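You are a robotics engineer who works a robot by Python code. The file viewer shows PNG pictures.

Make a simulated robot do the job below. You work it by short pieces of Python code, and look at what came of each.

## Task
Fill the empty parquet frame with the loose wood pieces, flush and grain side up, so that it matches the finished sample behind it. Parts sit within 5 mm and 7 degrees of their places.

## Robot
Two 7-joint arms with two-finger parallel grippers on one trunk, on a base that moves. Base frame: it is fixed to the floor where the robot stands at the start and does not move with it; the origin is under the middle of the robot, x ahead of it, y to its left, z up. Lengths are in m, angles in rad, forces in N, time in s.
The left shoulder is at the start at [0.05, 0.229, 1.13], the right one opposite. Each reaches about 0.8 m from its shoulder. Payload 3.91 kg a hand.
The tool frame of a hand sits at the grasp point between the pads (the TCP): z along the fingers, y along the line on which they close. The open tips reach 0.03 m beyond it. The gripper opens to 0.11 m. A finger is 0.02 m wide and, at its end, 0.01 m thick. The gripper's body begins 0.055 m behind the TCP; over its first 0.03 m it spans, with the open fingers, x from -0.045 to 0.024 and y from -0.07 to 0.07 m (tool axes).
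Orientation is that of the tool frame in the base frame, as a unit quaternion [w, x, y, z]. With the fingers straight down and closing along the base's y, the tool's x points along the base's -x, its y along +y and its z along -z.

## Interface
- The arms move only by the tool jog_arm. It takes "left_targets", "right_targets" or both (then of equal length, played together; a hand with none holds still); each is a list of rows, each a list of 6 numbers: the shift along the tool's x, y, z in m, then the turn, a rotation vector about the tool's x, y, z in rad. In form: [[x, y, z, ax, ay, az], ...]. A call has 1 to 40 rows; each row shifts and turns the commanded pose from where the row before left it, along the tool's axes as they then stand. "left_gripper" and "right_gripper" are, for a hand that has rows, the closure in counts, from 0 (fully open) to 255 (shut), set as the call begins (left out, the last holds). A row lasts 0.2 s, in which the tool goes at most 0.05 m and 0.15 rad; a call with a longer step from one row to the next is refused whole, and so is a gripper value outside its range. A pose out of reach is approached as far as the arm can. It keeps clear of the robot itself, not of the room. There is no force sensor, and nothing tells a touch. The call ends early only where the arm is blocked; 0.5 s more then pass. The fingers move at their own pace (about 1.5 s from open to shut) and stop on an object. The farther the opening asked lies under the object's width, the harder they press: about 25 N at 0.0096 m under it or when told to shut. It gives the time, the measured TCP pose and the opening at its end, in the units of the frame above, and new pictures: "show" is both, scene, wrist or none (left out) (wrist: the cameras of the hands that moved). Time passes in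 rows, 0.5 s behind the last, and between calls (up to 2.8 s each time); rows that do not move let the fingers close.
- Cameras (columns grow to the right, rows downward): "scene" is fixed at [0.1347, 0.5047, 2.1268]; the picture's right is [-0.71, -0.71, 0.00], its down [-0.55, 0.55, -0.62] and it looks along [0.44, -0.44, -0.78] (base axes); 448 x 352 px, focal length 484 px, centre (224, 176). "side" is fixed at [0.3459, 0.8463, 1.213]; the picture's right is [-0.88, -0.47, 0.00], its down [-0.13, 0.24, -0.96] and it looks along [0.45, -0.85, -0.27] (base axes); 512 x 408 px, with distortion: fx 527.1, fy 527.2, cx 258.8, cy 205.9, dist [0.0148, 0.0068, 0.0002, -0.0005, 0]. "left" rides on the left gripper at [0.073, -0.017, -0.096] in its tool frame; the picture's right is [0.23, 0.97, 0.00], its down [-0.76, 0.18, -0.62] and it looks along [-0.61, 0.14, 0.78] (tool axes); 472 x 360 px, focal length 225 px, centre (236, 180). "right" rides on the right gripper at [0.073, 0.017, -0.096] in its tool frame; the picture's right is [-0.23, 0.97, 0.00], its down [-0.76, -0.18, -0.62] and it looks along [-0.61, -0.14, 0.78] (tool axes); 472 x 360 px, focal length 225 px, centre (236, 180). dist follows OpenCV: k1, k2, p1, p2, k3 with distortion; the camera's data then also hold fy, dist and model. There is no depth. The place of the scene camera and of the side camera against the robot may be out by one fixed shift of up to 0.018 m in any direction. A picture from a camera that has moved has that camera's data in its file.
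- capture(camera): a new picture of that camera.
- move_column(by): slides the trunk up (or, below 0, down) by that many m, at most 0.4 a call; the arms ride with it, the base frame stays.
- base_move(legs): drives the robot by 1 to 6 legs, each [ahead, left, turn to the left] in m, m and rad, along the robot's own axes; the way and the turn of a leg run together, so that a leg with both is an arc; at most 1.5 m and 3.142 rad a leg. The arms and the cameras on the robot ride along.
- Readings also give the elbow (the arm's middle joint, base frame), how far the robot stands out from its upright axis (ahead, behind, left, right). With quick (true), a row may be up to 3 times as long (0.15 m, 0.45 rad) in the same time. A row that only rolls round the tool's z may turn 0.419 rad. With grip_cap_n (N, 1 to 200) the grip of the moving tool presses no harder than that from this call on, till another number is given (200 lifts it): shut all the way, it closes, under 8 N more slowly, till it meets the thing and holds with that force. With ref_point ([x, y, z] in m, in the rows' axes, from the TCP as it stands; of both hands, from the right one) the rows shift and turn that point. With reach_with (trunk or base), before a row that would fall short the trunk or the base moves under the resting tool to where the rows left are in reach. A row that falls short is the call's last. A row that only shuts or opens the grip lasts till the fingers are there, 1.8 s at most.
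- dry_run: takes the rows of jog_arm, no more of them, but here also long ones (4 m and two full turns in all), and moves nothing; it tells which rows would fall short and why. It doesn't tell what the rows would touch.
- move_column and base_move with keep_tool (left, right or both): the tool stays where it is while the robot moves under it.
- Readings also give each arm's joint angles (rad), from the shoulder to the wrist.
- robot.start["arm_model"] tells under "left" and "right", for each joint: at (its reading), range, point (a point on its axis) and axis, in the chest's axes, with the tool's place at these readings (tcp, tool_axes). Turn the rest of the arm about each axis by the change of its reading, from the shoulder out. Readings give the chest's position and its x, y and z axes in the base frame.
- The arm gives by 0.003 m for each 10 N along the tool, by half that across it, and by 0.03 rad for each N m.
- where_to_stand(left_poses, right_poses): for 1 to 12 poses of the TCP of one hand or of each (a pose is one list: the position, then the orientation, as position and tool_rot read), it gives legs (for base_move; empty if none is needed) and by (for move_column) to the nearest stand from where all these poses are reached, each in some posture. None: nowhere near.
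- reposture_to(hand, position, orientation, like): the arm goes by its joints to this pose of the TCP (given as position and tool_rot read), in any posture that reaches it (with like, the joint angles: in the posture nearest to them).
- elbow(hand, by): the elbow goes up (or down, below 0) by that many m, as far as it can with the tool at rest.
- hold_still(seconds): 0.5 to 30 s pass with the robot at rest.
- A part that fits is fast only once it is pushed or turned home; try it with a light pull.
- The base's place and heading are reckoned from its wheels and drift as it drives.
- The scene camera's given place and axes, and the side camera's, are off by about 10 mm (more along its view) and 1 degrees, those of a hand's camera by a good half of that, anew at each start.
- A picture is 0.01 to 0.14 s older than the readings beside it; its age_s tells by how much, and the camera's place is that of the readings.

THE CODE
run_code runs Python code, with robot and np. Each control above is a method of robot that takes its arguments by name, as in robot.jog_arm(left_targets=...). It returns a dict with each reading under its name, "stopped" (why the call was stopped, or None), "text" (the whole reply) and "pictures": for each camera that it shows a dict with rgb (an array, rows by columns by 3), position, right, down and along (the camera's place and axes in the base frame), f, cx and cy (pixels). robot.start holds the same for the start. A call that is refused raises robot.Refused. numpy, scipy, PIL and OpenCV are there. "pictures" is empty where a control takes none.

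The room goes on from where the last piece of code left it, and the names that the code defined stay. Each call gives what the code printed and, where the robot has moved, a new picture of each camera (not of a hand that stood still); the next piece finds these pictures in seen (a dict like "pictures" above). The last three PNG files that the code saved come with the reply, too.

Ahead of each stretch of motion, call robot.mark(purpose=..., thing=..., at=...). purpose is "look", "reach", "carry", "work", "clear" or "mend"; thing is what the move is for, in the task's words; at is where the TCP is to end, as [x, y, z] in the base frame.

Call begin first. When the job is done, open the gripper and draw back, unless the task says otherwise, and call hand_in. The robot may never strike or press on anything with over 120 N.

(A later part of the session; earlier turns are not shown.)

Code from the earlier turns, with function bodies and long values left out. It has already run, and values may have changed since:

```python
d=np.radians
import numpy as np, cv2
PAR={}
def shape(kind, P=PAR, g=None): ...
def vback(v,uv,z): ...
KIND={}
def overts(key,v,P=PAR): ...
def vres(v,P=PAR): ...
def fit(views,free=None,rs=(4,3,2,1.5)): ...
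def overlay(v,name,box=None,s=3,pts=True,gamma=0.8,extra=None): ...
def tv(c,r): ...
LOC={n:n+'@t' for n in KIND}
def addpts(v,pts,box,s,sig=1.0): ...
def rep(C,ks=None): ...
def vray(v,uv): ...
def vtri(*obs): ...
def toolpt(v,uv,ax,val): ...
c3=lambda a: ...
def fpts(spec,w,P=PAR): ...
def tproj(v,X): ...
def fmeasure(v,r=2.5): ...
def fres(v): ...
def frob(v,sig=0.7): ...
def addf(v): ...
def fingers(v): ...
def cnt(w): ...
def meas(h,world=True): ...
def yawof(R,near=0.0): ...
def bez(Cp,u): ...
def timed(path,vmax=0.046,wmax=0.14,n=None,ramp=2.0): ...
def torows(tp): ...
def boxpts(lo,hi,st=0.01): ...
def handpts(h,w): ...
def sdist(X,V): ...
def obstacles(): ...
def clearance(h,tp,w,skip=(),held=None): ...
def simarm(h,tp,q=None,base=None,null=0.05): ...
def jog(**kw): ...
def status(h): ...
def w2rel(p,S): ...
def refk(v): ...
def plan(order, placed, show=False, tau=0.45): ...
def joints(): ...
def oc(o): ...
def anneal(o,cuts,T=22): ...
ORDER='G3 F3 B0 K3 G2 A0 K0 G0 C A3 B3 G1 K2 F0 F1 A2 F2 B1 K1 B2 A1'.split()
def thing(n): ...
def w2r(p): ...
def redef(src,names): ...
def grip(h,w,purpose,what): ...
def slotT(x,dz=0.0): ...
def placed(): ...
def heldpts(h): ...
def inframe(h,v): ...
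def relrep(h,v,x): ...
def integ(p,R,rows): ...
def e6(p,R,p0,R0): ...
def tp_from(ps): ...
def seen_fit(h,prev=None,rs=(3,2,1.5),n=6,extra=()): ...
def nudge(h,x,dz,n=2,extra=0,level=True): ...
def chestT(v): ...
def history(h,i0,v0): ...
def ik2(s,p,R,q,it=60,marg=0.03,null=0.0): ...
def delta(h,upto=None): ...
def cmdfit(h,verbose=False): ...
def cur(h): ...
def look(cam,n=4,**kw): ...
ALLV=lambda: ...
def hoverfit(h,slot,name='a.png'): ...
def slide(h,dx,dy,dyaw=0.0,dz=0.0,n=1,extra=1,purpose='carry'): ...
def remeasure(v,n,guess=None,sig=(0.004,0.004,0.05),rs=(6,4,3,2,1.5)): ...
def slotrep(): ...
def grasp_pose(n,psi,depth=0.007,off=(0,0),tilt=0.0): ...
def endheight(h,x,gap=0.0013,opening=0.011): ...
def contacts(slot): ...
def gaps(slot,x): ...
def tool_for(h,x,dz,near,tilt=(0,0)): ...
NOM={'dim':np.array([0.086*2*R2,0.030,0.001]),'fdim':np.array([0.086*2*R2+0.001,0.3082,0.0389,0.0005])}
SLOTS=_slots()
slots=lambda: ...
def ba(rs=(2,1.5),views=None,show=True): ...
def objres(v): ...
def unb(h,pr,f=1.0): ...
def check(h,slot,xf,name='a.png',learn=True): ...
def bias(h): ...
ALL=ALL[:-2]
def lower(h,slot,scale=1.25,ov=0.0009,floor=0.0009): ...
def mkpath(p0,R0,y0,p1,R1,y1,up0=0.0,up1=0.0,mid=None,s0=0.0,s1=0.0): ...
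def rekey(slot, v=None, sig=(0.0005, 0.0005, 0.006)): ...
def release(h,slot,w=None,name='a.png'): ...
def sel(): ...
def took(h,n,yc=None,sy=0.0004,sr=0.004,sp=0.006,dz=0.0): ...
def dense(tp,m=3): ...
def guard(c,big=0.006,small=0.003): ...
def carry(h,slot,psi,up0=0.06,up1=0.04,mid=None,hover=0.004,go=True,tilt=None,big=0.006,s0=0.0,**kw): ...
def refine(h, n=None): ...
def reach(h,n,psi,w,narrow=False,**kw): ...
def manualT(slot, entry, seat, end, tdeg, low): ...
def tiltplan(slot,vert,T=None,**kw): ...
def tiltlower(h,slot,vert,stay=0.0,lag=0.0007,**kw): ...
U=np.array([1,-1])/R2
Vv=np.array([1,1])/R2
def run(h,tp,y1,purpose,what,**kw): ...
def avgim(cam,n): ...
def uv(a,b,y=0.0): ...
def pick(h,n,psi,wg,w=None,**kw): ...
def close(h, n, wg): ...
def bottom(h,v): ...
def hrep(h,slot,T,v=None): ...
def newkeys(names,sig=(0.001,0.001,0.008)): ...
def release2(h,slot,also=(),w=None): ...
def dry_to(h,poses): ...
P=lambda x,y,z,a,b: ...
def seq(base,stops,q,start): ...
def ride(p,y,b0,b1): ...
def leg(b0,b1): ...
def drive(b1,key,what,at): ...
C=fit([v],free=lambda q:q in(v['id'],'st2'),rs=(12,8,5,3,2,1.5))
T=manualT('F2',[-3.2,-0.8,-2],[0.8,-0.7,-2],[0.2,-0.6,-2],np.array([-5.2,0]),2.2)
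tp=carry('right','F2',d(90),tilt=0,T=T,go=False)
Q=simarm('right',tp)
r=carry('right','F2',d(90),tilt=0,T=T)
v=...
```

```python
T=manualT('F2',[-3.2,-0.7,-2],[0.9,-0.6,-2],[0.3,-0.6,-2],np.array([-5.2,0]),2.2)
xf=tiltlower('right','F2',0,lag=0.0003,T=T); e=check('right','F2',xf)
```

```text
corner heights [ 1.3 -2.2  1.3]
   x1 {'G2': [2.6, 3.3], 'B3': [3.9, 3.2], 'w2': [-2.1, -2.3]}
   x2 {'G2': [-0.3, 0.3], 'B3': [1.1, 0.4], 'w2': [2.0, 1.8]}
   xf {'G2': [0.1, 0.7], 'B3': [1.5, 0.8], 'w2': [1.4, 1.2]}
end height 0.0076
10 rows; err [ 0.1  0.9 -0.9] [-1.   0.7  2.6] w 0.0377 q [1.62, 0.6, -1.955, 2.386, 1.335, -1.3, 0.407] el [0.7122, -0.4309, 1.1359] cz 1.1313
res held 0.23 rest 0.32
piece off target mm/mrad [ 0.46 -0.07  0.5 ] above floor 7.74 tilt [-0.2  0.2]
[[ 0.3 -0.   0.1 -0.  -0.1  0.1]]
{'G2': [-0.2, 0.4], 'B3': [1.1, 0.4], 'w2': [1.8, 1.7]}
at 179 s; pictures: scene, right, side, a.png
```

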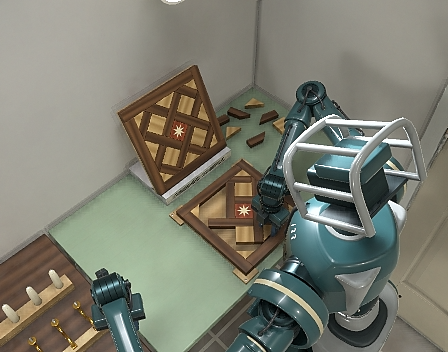

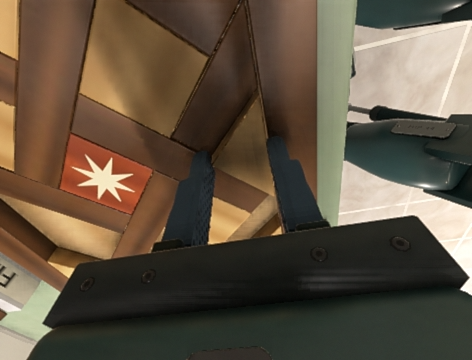

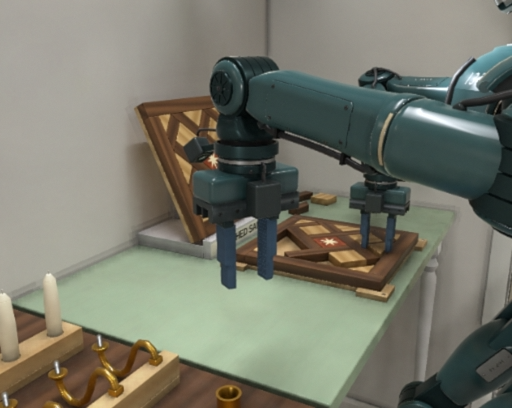

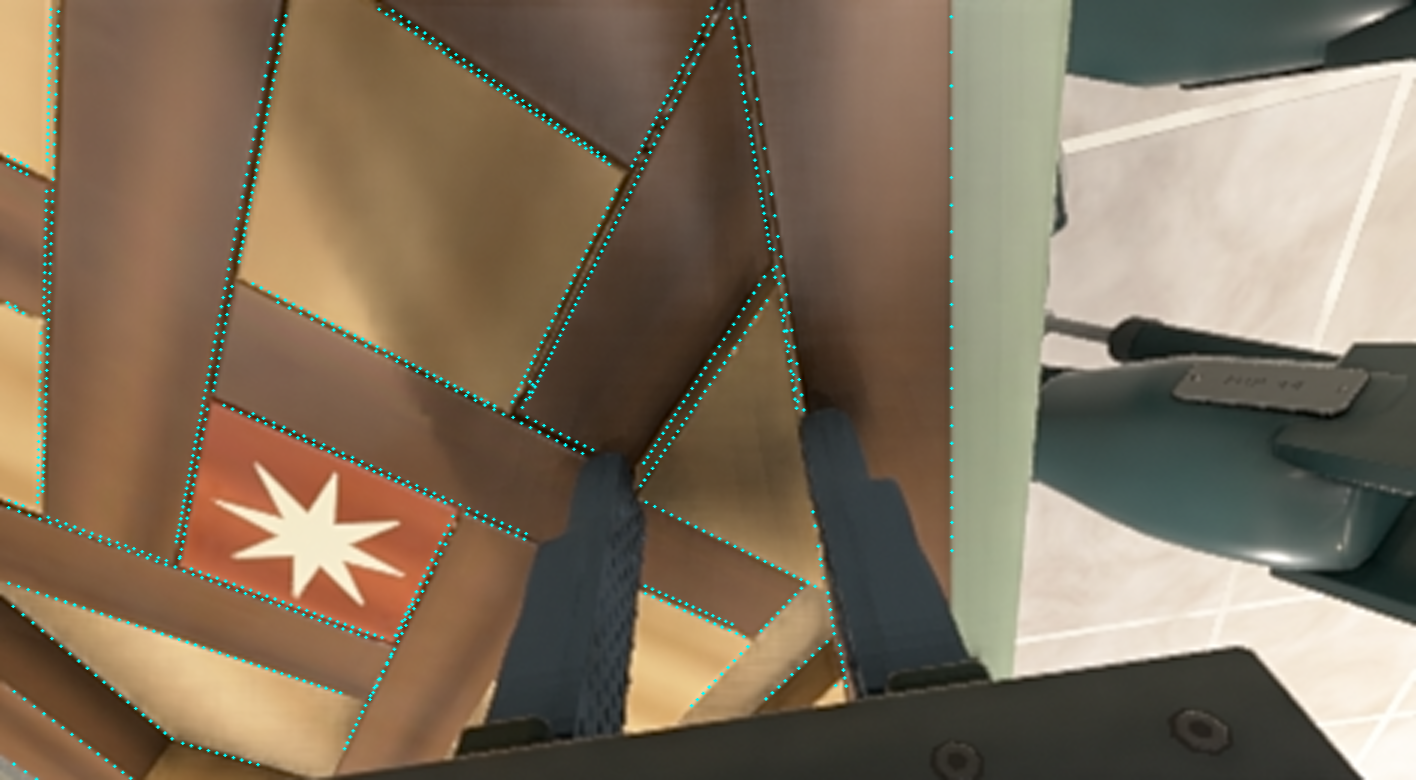

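```python
v=release2('right','F2',also=('K2',))
out,_=plan(ORDER,placed()); print({k:round(float(out[k][2]),2) for k in out}); print(gaps('A2',SLOTS['A2'][1])); print([(c['o'],np.round(c['n'],2).tolist(),np.round(c['r']).tolist()) for c in contacts('A2')]); print(np.round((out['A2'][1]-SLOTS['A2'][1])*1000,1))
```

```text
t 179.9 w 0.0476 [0.6189, -0.1589, 0.8596]
F2 moved on release [ 0.59 -0.33  0.51]
edge misfit px: G3 9 0.62; K3 27 0.19; G2 24 0.10; G0 42 0.08; C 6 0.41; A3 21 0.48; B3 73 0.97; G1 7 0.14; K2 9 0.05; F2 24 0.18
G3 [ 1.1 -0.9 -4.2]; F3 [ 0.5 -0.4 -1.8]; B0 [ 0.4 -0.5 -0. ]; K3 [ 1.6 -0.7  1.5]; G2 [ 1.2 -1.3  8.2]; A0 [ 0.6 -0.5  4.9]; K0 [ 0.  -1.4  2.3]; G0 [ 0.3 -0.4 -2.3]; C [ 1.2 -1.8  4.6]; A3 [ 1.8  0.4 -8.7]; B3 [-0.2 -1.8  3.1]; G1 [ 1.3 -1.8  7.5]; K2 [ 0.7 -0.9  6.4]; F2 [ 1.4 -1.  -1. ]
{'F0': 1.82, 'F1': 2.1, 'A2': 1.36, 'B1': 1.38, 'K1': 0.94, 'B2': 1.32, 'A1': 1.08}
{'G2': [2.7, 2.9], 'K2': [1.9, 2.3], 'F2': [3.4, 3.4], 'w1': [1.2, 1.2], 'w2': [1.0, 1.0], 'w5': [1.0, 1.0]}
[('G2', [0.71, -0.71], [-9.0, -31.0]), ('G2', [0.71, -0.71], [-29.0, -51.0]), ('K2', [0.71, -0.71], [30.0, 8.0]), ('K2', [0.71, -0.71], [-8.0, -30.0]), ('F2', [0.71, -0.71], [-30.0, -50.0]), ('F2', [0.71, -0.71], [-31.0, -52.0]), ('w1', [0.0, 1.0], [9.0, 30.0]), ('w1', [0.0, 1.0], [9.0, 30.0]), ('w2', [-1.0, -0.0], [-30.0, -9.0]), ('w2', [-1.0, -0.0], [-30.0, -50.0]), ('w5', [-0.71, 0.71], [9.0, 30.0]), ('w5', [-0.71, 0.71], [-30.0, -9.0])]
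[-0.5 -0.7  0.8]
at 180 s; pictures: scene, right, side, a.png
```

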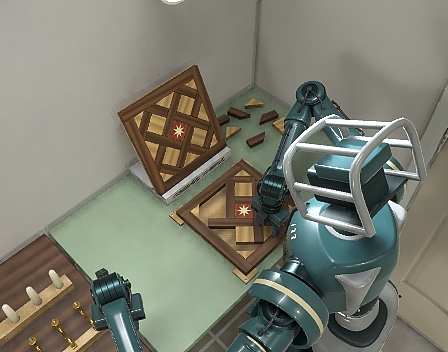

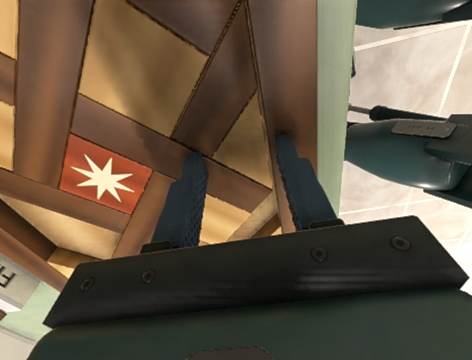

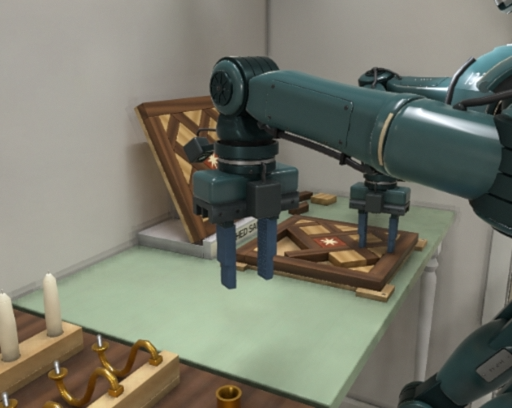

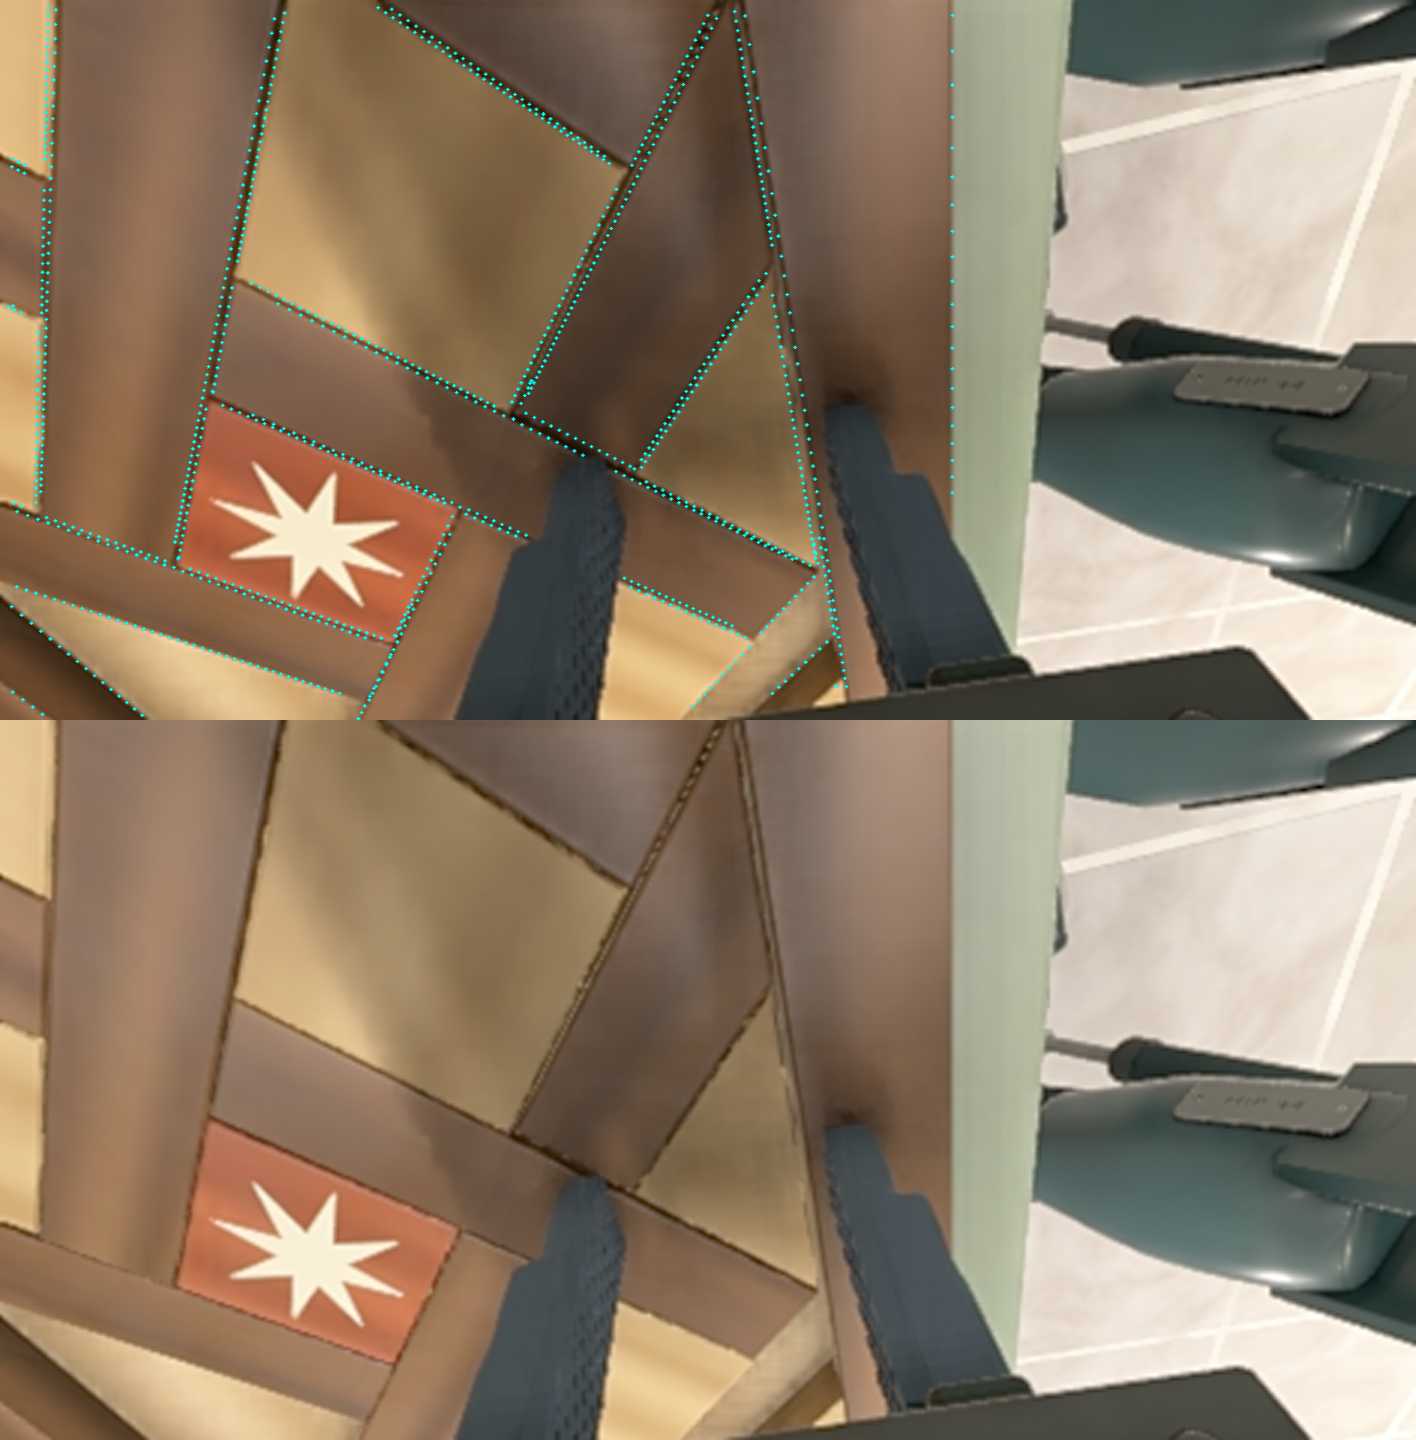

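```python
tp=reach('right','S3',d(77.6),None,off=(-0.004,0),go=False); Q=simarm('right',tp); print('elbow y',Q[:,9].min(),np.round(tp[0][::2],3))
v=pick('right','S3',d(77.6),0.020,off=(-0.004,0))
```

```text
yaw [89.6808 77.6915] {'S3': (0.009, 26)}
elbow y -0.5591321043848385 [[ 0.617 -0.159  0.861]
 [ 0.629 -0.169  0.891]
 [ 0.695 -0.229  0.9  ]
 [ 0.762 -0.291  0.898]
 [ 0.83  -0.352  0.89 ]
 [ 0.895 -0.411  0.873]
 [ 0.907 -0.422  0.844]]
yaw [89.6808 77.6915] {'S3': (0.009, 26)}
12 rows; err [ 0.5 -1.4  1.1] [-1.6 -1.3 -1.5] w 0.0476 q [1.599, 0.997, -1.946, 1.325, 1.674, -1.236, -0.885] el [0.6435, -0.5361, 1.13] cz 1.1332
off grasp (tool axes) [ 1.  -0.9 -0.2] [-0.6  0.7  3.5] res 0.25
piece refit [-0.3 -0.2 -4.1]
t 183.5 w 0.0282 [0.9093, -0.4244, 0.8445]
in hand [-0.0045 -0.0001  0.0261  0.001  -0.0015  0.0007] from [-0.0048  0.      0.0259] +- [0.0002 0.0001 0.0003 0.0039 0.0053 0.0028]
res 0.24
at 184 s; pictures: scene, right, side, b.png
```

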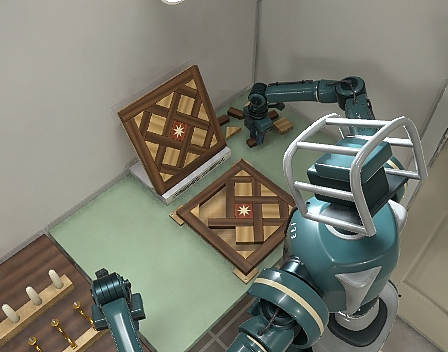

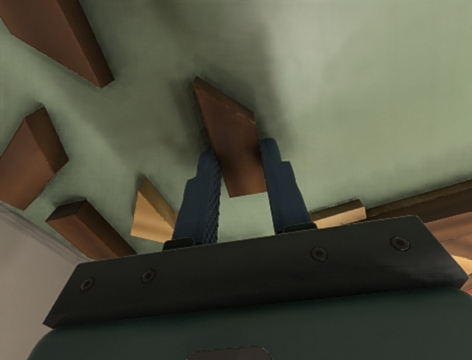

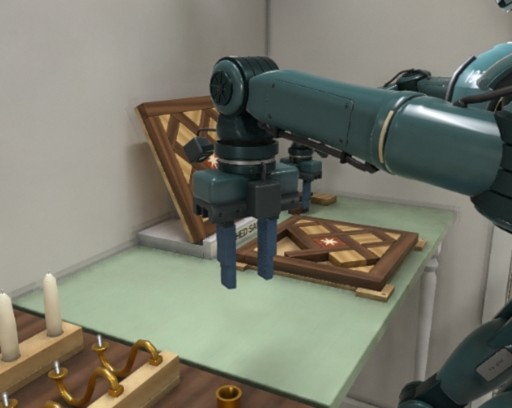

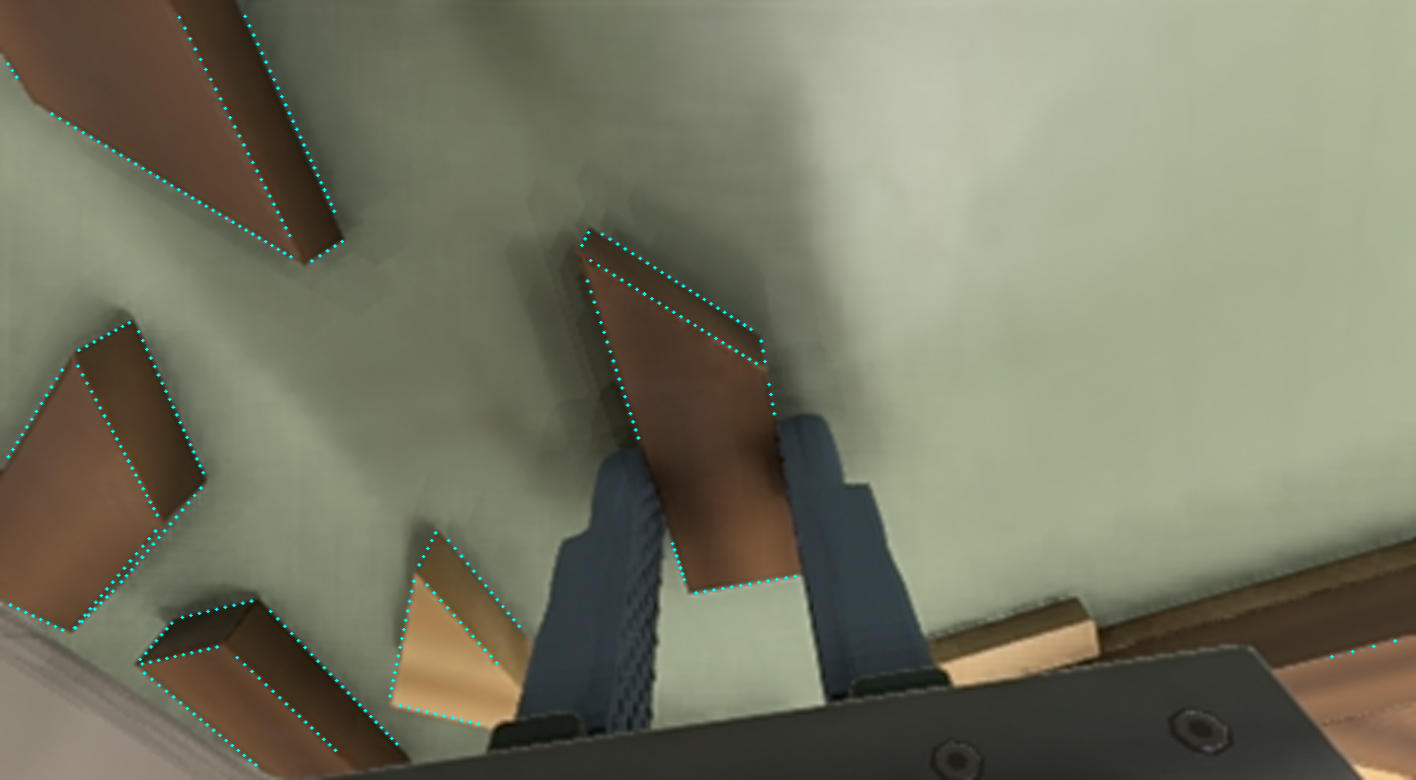

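```python
T=manualT('A2',uv(-0.9,2.6,3),uv(1.2,-0.5,3),uv(1.0,-0.9,3),-5.6*U[:2]+0.6*Vv[:2],2.3)
r=carry('right','A2',d(45),tilt=0,T=T)
if r is not None and not r['stopped']:
    v=hoverfit('right','A2'); refine('right'); hrep('right','A2',T); objres(v); print(PAR[v['id']])
```

```text
corner heights [-1.4  1.4  0.8 -2.3]
   x1 {'G2': [3.5, 3.6], 'K2': [2.9, 3.1], 'F2': [4.1, 4.1], 'w1': [-1.3, -1.3], 'w2': [2.2, 2.4], 'w5': [0.0, 0.2]}
   x2 {'G2': [1.4, 1.5], 'K2': [0.8, 1.0], 'F2': [2.0, 2.0], 'w1': [2.4, 2.4], 'w2': [1.5, 1.6], 'w5': [2.1, 2.3]}
   xf {'G2': [1.6, 1.7], 'K2': [1.0, 1.2], 'F2': [2.2, 2.2], 'w1': [2.5, 2.5], 'w2': [1.1, 1.2], 'w5': [1.9, 2.1]}
yaw [77.6915 45.167 ] {'frame2': (0.0096, 39), 'L2': (0.0096, 39), 'T2': (0.0096, 39), 'Q4': (0.0098, 39), 'frame1': (0.0116, 39), 'frame5': (0.0116, 39), 'frame0': (0.0194, 8)}
14 rows; err [-1.1  0.9  0.1] [-3.5  2.3  5.3] w 0.0282 q [1.656, 0.358, -1.883, 2.154, 1.518, -1.203, 1.155] el [0.7343, -0.3606, 1.151] cz 1.1327
in hand [-0.0045 -0.0001  0.026   0.0012 -0.0001 -0.0005] res held 0.21 rest 0.36
[[-0.5  0.4  0.5 -3.8  1.5  2.7]]
G3 [ 1.1 -0.8 -4. ]; F3 [ 0.5 -0.4 -1.8]; B0 [ 0.4 -0.5 -0. ]; K3 [ 1.6 -0.5  2.2]; G2 [ 1.4 -1.   6.1]; A0 [ 0.6 -0.5  4.9]; K0 [ 0.  -1.3  2. ]; G0 [ 0.4 -0.4 -2.9]; C [ 1.3 -1.5  5.6]; A3 [ 1.8  0.4 -8.7]; B3 [ 0.1 -1.7 -4. ]; G1 [ 1.2 -1.8  6.8]; K2 [ 0.8 -1.   4.3]; F2 [ 1.3 -1.3 -0.8]
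bottom off entry [-0.83  0.28  4.09] U,V [-0.79 -0.39] corner heights [5.4 8.1 7.9 4.9] {'G2': [4.1, 4.0], 'K2': [4.0, 3.9], 'F2': [4.9, 4.9], 'w1': [-1.6, -1.6], 'w2': [1.4, 1.7], 'w5': [-0.9, -0.5]}
edge misfit px: K3 16 0.40; G2 38 0.65; G0 44 0.06; C 7 0.12; B3 25 0.24; G1 39 0.18; K2 29 0.59; F2 63 0.28
[-0.     -0.0008  0.0005 -0.      0.0002 -0.0014]
at 187 s; pictures: scene, right, side, a.png
```

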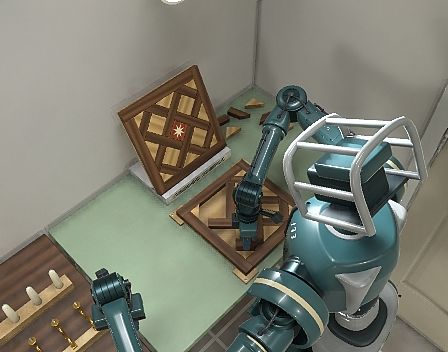

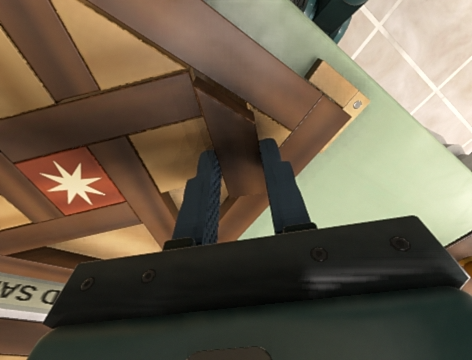

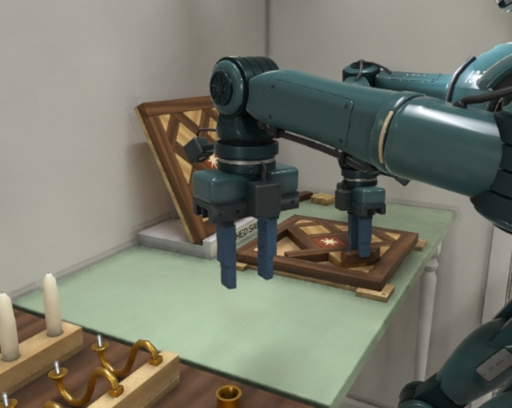

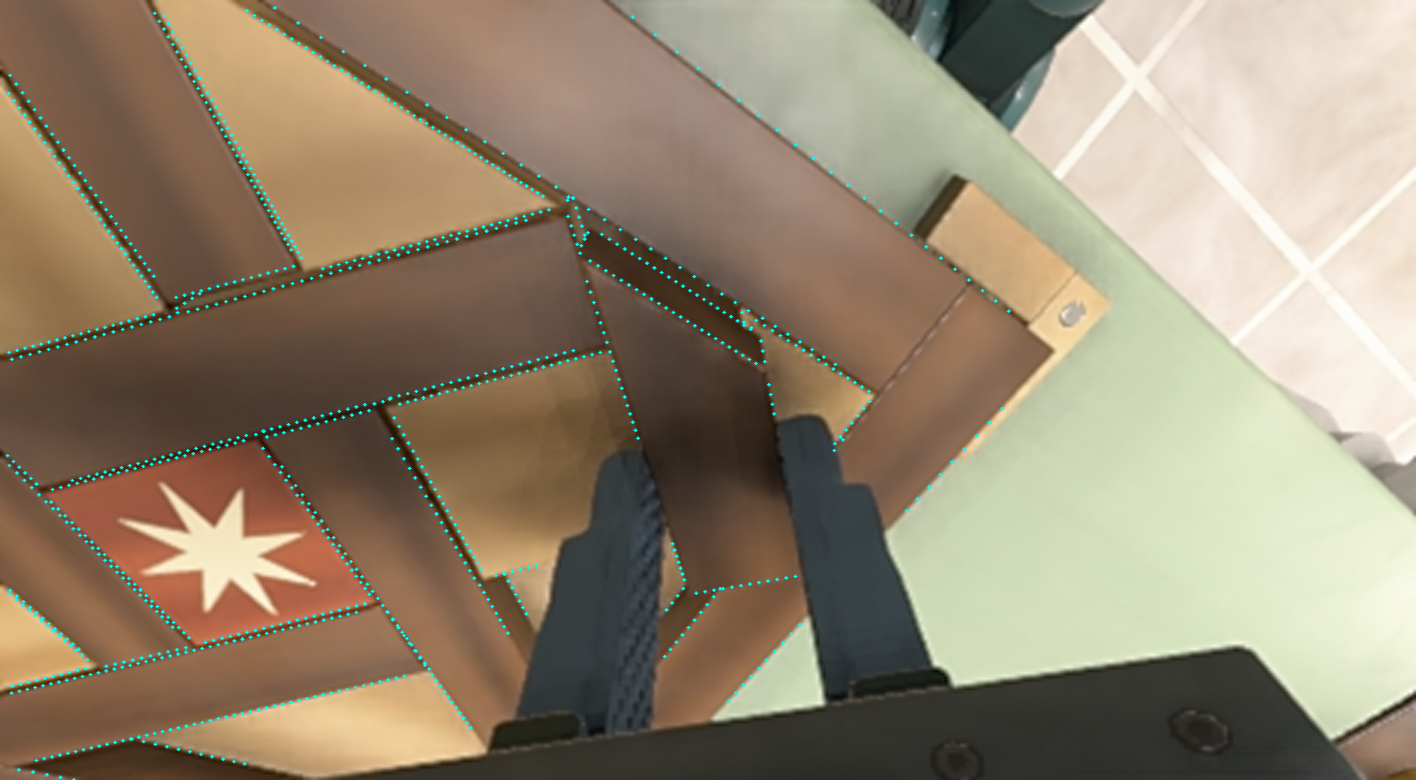

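```python
T=manualT('A2',uv(-0.5,2.8,2),uv(1.3,-0.4,2),uv(1.1,-0.7,2),-5.6*U[:2]+0.6*Vv[:2],2.3)
xf=tiltlower('right','A2',0,lag=0.0002,T=T); e=check('right','A2',xf)
```

```text
corner heights [-1.4  1.4  0.8 -2.3]
   x1 {'G2': [3.0, 3.1], 'K2': [2.7, 2.8], 'F2': [4.0, 4.0], 'w1': [-1.1, -1.1], 'w2': [2.6, 2.7], 'w5': [0.4, 0.5]}
   x2 {'G2': [1.2, 1.3], 'K2': [0.9, 1.0], 'F2': [2.2, 2.2], 'w1': [2.4, 2.4], 'w2': [1.7, 1.7], 'w5': [2.2, 2.3]}
   xf {'G2': [1.4, 1.5], 'K2': [1.1, 1.2], 'F2': [2.4, 2.4], 'w1': [2.5, 2.5], 'w2': [1.3, 1.4], 'w5': [2.0, 2.1]}
end height 0.0069
10 rows; err [-0.4  1.9 -0.5] [ 0.4  2.7 -1.4] w 0.0282 q [1.644, 0.281, -1.929, 2.14, 1.45, -1.246, 1.243] el [0.7335, -0.3336, 1.1497] cz 1.1333
res held 0.32 rest 0.37
piece off target mm/mrad [-0.31  0.72 -2.96] above floor 6.75 tilt [ 4.2 -0.4]
[[-0.2  0.6  0.2  0.5  3.6 -2.7]]
{'G2': [2.2, 2.4], 'K2': [1.7, 2.0], 'F2': [3.3, 3.3], 'w1': [1.8, 1.8], 'w2': [1.0, 0.9], 'w5': [1.4, 1.3]}
at 189 s; pictures: scene, right, side, a.png
```

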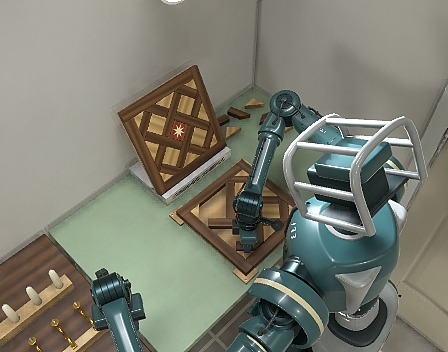

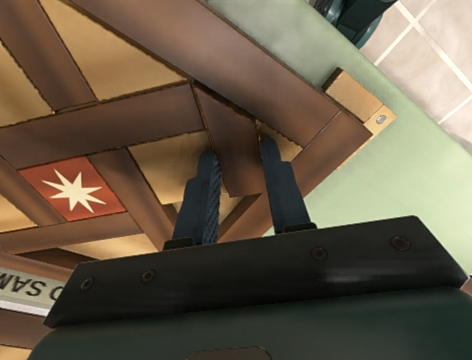

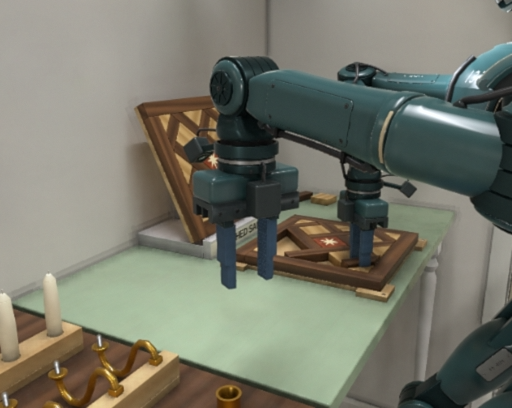

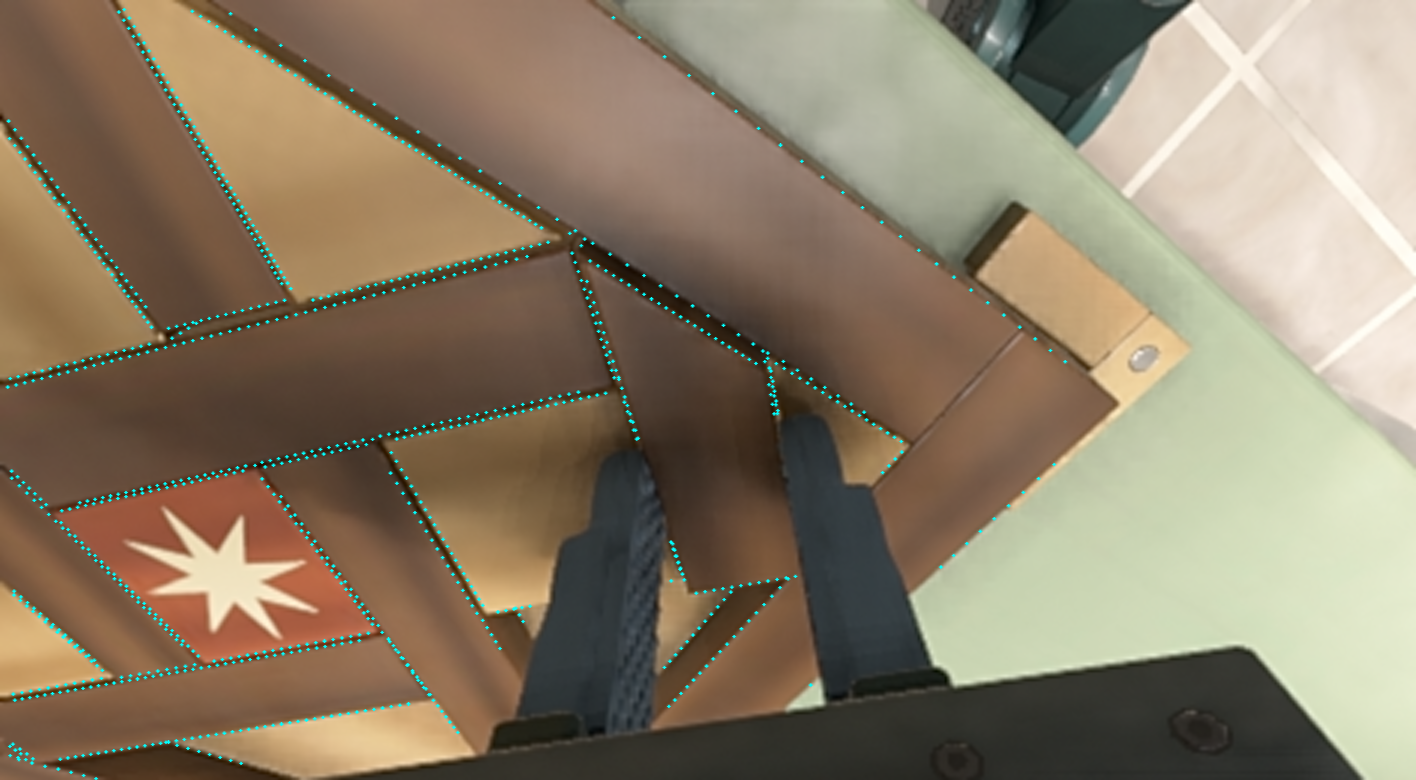

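```python
v=release2('right','A2')
for mid in(None,[[0.86,-0.40,0.93]]):
    tp=reach('right','T3',d(87),0.052,mid=mid,go=False); Q=simarm('right',tp); print(len(tp[0]),'elbow y',Q[:,9].min(),np.round(Q[-1],2)); print(np.round(tp[0][::2],3))
for n in('T3','S8','S5'): print(n,np.round(overts(LOC[n],None)[:,:2][:4],3).tolist())
```

```text
t 189.4 w 0.0386 [0.6263, -0.0712, 0.8602]
A2 moved on release [-0.35 -0.1  -5.84]
edge misfit px: K3 8 0.77; G2 54 0.19; G0 40 0.19; C 5 0.08; B3 16 0.16; G1 10 0.64; K2 28 0.29; F2 80 0.25; A2 43 0.21
G3 [ 1.1 -0.8 -4. ]; F3 [ 0.5 -0.4 -1.8]; B0 [ 0.4 -0.5 -0. ]; K3 [ 1.6 -0.5  2.2]; G2 [ 1.7 -1.2  0.4]; A0 [ 0.6 -0.5  4.9]; K0 [ 0.  -1.3  2. ]; G0 [ 0.4 -0.4 -2.9]; C [ 1.3 -1.5  5.6]; A3 [ 1.8  0.4 -8.7]; B3 [ 0.1 -1.7 -4. ]; G1 [ 1.2 -1.8  6.8]; K2 [ 1.1 -1.2  3.7]; F2 [ 1.  -1.5  0.8]; A2 [-0.4 -0.7 -6.8]
yaw [45.167  87.0357] {'panel': (-0.0047, 28), 'T3': (0.0059, 35), 'S8': (0.0109, 38), 'stand': (0.0152, 27)}
16 elbow y -0.49974298180937793 [ 1.39  0.56 -1.55  0.55  1.55 -1.4  -1.37  0.    0.71 -0.42  1.09]
[[ 0.625 -0.072  0.861]
 [ 0.636 -0.082  0.89 ]
 [ 0.7   -0.135  0.9  ]
 [ 0.766 -0.191  0.9  ]
 [ 0.832 -0.246  0.897]
 [ 0.899 -0.301  0.891]
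 [ 0.964 -0.357  0.882]
 [ 1.007 -0.392  0.853]]
yaw [45.167  87.0357] {'T3': (0.0061, 35), 'S8': (0.0109, 38), 'panel': (0.0122, 27)}
16 elbow y -0.5243564893111825 [ 1.39  0.56 -1.55  0.55  1.56 -1.4  -1.37  0.    0.71 -0.42  1.09]
[[ 0.625 -0.072  0.861]
 [ 0.634 -0.084  0.891]
 [ 0.69  -0.149  0.907]
 [ 0.752 -0.214  0.91 ]
 [ 0.818 -0.274  0.909]
 [ 0.887 -0.329  0.904]
 [ 0.961 -0.376  0.891]
 [ 1.007 -0.393  0.853]]
T3 [[0.986, -0.43], [1.027, -0.394], [0.99, -0.353], [0.986, -0.43]]
S8 [[1.049, -0.431], [1.078, -0.436], [1.087, -0.381], [1.063, -0.348]]
S5 [[1.09, -0.48], [1.082, -0.452], [1.029, -0.467], [1.009, -0.503]]
at 189 s; pictures: scene, right, side, a.png
```

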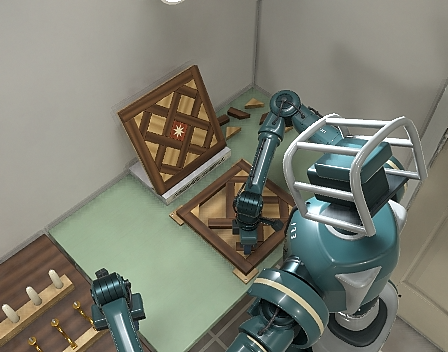

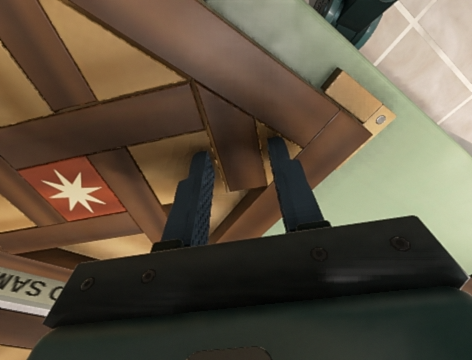

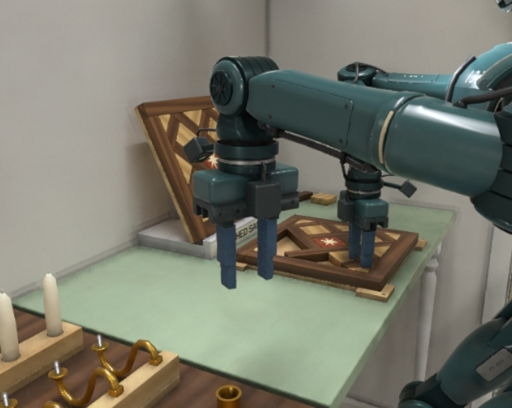

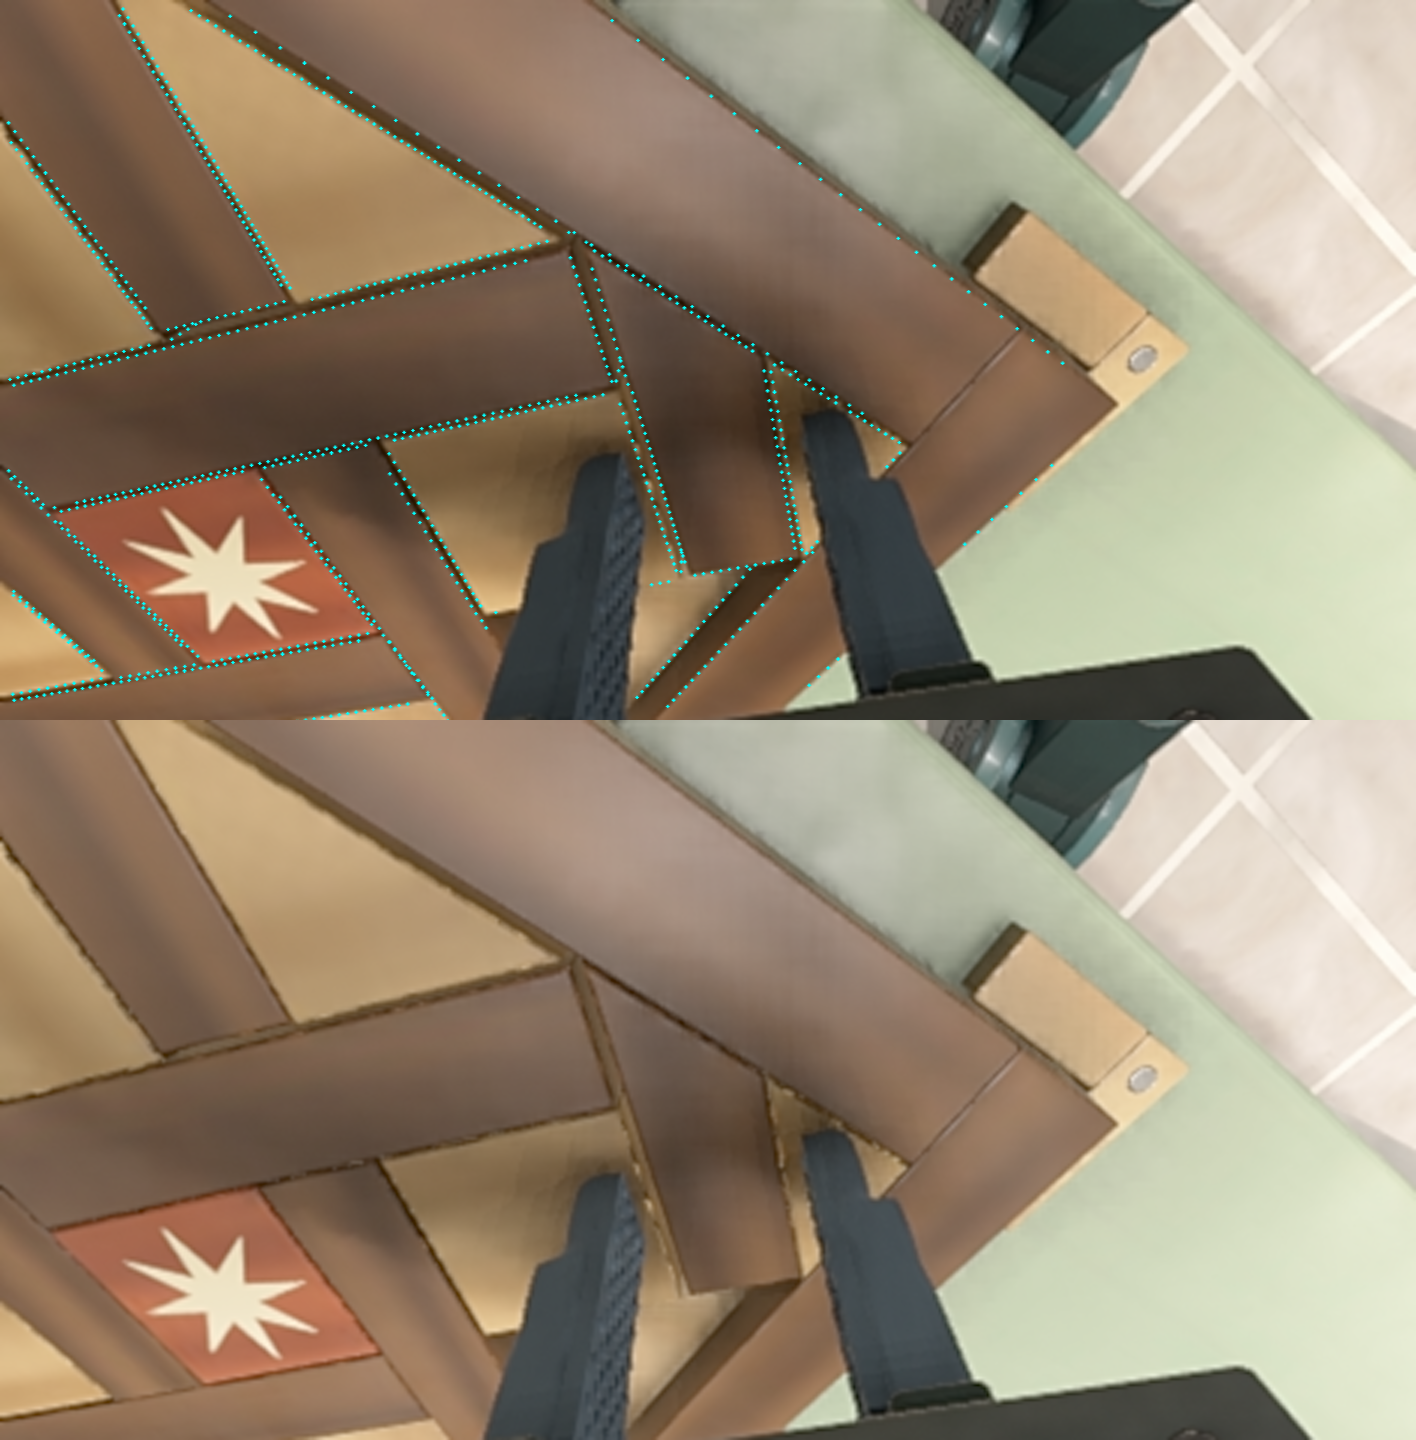

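```python
mid=[[0.77,-0.33,0.92],[0.93,-0.44,0.93]]
tp=reach('right','T3',d(87),0.054,mid=mid,go=False); td=dense(tp); c=clearance('right',(td[0][7:],td[1][7:]),0.054); Q=simarm('right',tp); print(len(tp[0]),Q[:,9].min(),Q[:,3].max()); print(np.round(tp[0][::2],3))
if 'panel' not in c and 'stand' not in c: v=pick('right','T3',d(87),0.030,w=0.054,mid=mid)
```

```text
yaw [45.167  87.0357] {'T3': (0.0068, 38), 'S8': (0.01, 41)}
17 -0.5398797873767911 2.2189700181888683
[[ 0.625 -0.072  0.861]
 [ 0.631 -0.083  0.891]
 [ 0.678 -0.15   0.908]
 [ 0.733 -0.216  0.913]
 [ 0.792 -0.278  0.914]
 [ 0.857 -0.333  0.912]
 [ 0.929 -0.377  0.904]
 [ 1.    -0.394  0.877]
 [ 1.007 -0.393  0.844]]
yaw [45.167  87.0357] {'T3': (0.0068, 38), 'S8': (0.01, 41)}
16 rows; err [-0.2  2.3  0.1] [ 2.8 -2.9  2.7] w 0.0545 q [1.478, 0.553, -1.855, 0.56, 1.817, -1.325, -1.37] el [0.7185, -0.42, 1.1008] cz 1.1328
off grasp (tool axes) [-0.5 -1.3 -0.6] [ 3.3 -2.3 -1.6] res 0.20
piece refit [-0.3  0.6  6.8]
t 193.8 w 0.0376 [1.0082, -0.3919, 0.844]
in hand [-0.0001 -0.0003  0.026   0.0003 -0.0014  0.001 ] from [ 0.     -0.0001  0.0265] +- [0.0003 0.0001 0.0004 0.0039 0.0053 0.0031]
res 0.30
at 194 s; pictures: scene, right, side, b.png
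```

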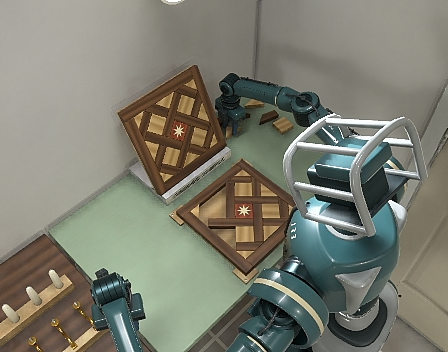

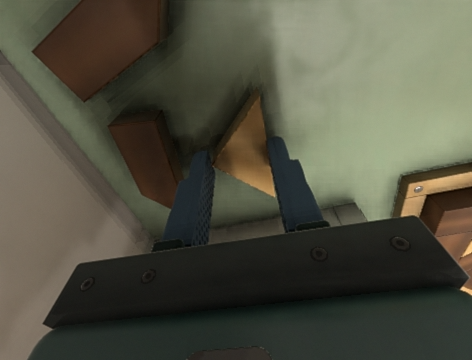

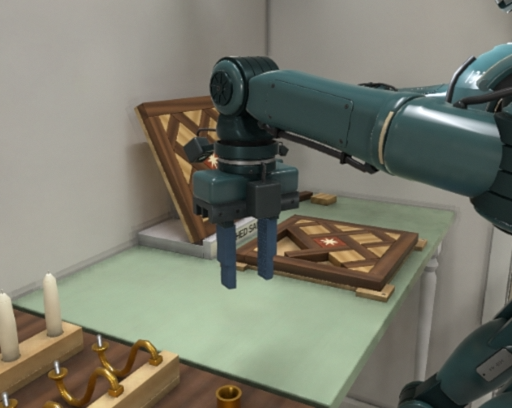

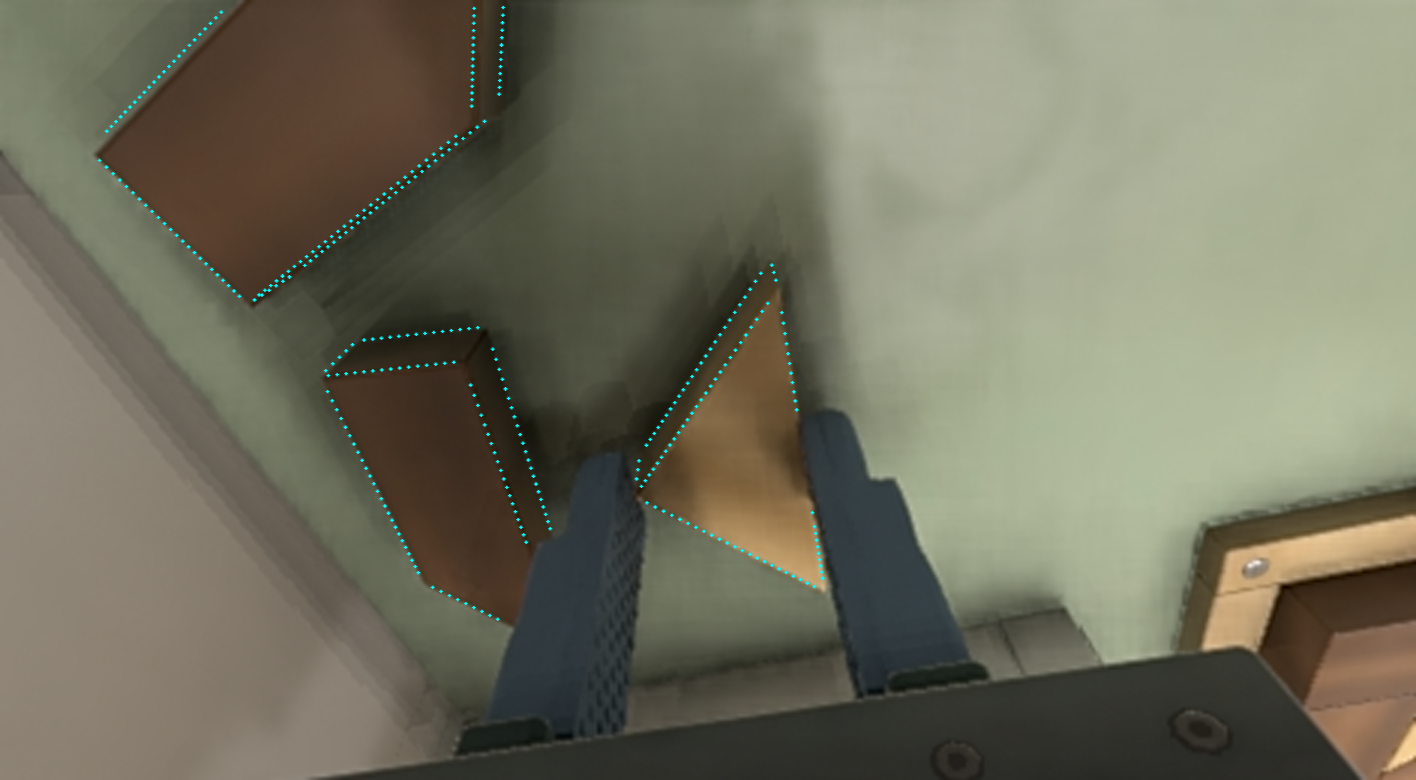

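```python
ks=[LOC[n] for n in('S5','S8','S4','T4','Q3')]; vs=[u for u in ALL if any(k in u['objs'] for k in ks) and u['cam']=='right'][-14:]
b4={k:PAR[k].copy() for k in ks}
C=fit(vs,free=lambda q:q in ks or q in[u['id'] for u in vs[-3:]]+['st2'],rs=(3,2,1.5))
for k in ks: print(k,np.round(PAR[k],4),np.round((PAR[k]-b4[k])*1000,1))
print(PAR['st2']); v=ALL[-1]
for px in[(0,50),(75,145),(150,235),(0,72),(135,235)]: print(px,np.round(np.array(vback(v,px,0.8003)).ravel(),4))
out,_=plan(ORDER,placed(),'F0'); print({k:round(float(out[k][2]),2) for k in out}); xi,xf,cl=out['F0']; print(np.round((xi-SLOTS['F0'][1])*1000,1),gaps('F0',xi),gaps('F0',xf))
mid=[[0.86,-0.42,0.93],[0.80,-0.30,0.93]]
tp=carry('right','F0',d(-90),mid=mid,go=False); Q=simarm('right',tp); print(len(tp[0]),np.round(Q[-1],2),Q[:,9].min()); print(np.round(tp[0][::3],3)); print(robot.dry_run(right_targets=torows(tp))['text'])
```

```text
S5@t [ 1.0591 -0.4733  0.2766] [-0.3  0.1  4.8]
S8@t [ 1.0681 -0.407  -1.7341] [-0.1 -0.4 -1.7]
S4@t [ 0.9534 -0.555  -1.8551] [-0.  -0.3  1.2]
T4@t [ 1.0477 -0.5633 -2.2206] [0. 0. 0.]
Q3@t [ 0.8864 -0.5495 -1.7257] [0. 0. 0.]
[-0.0018  0.0005  0.0016  0.0004]
(0, 50) [ 1.1204 -0.486   0.8003]
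(75, 145) [ 1.1222 -0.4241  0.8003]
(150, 235) [ 1.1213 -0.316   0.8003]
(0, 72) [ 1.1305 -0.477   0.8003]
(135, 235) [ 1.1359 -0.3201  0.8003]
F0 end [ 0.73 -0.81  0.03] slide [ 1.6  -2.79 -0.03] clear 1.81
{'F0': 1.81, 'F1': 2.09, 'B1': 1.33, 'K1': 0.9, 'B2': 1.34, 'A1': 1.06}
[-0.9  2.   1.4] {'G0': [2.0, 1.8], 'A0': [4.2, 4.2], 'w0': [1.8, 1.9]} {'G0': [1.2, 1.0], 'A0': [1.1, 1.1], 'w0': [0.2, 0.3]}
F0 end [ 0.73 -0.81  0.03] slide [ 1.6  -2.79 -0.03] clear 1.81
yaw [ 87.0357 -89.9327] {'frame0': (0.0099, 75), 'L1': (0.0099, 75), 'S2': (0.0099, 75), 'S8': (0.0177, 0), 'panel': (0.0184, 19)}
27 [ 1.45  0.61 -1.62  1.7   1.46 -1.46  2.82  0.    0.71 -0.43  1.1 ] -0.5280764953729218
[[ 1.008 -0.392  0.845]
 [ 0.986 -0.392  0.895]
 [ 0.942 -0.38   0.91 ]
 [ 0.906 -0.36   0.916]
 [ 0.877 -0.333  0.92 ]
 [ 0.854 -0.3    0.921]
 [ 0.836 -0.261  0.92 ]
 [ 0.824 -0.217  0.917]
 [ 0.819 -0.166  0.903]]
every row is in reach
at 194 s; pictures: scene, side
```

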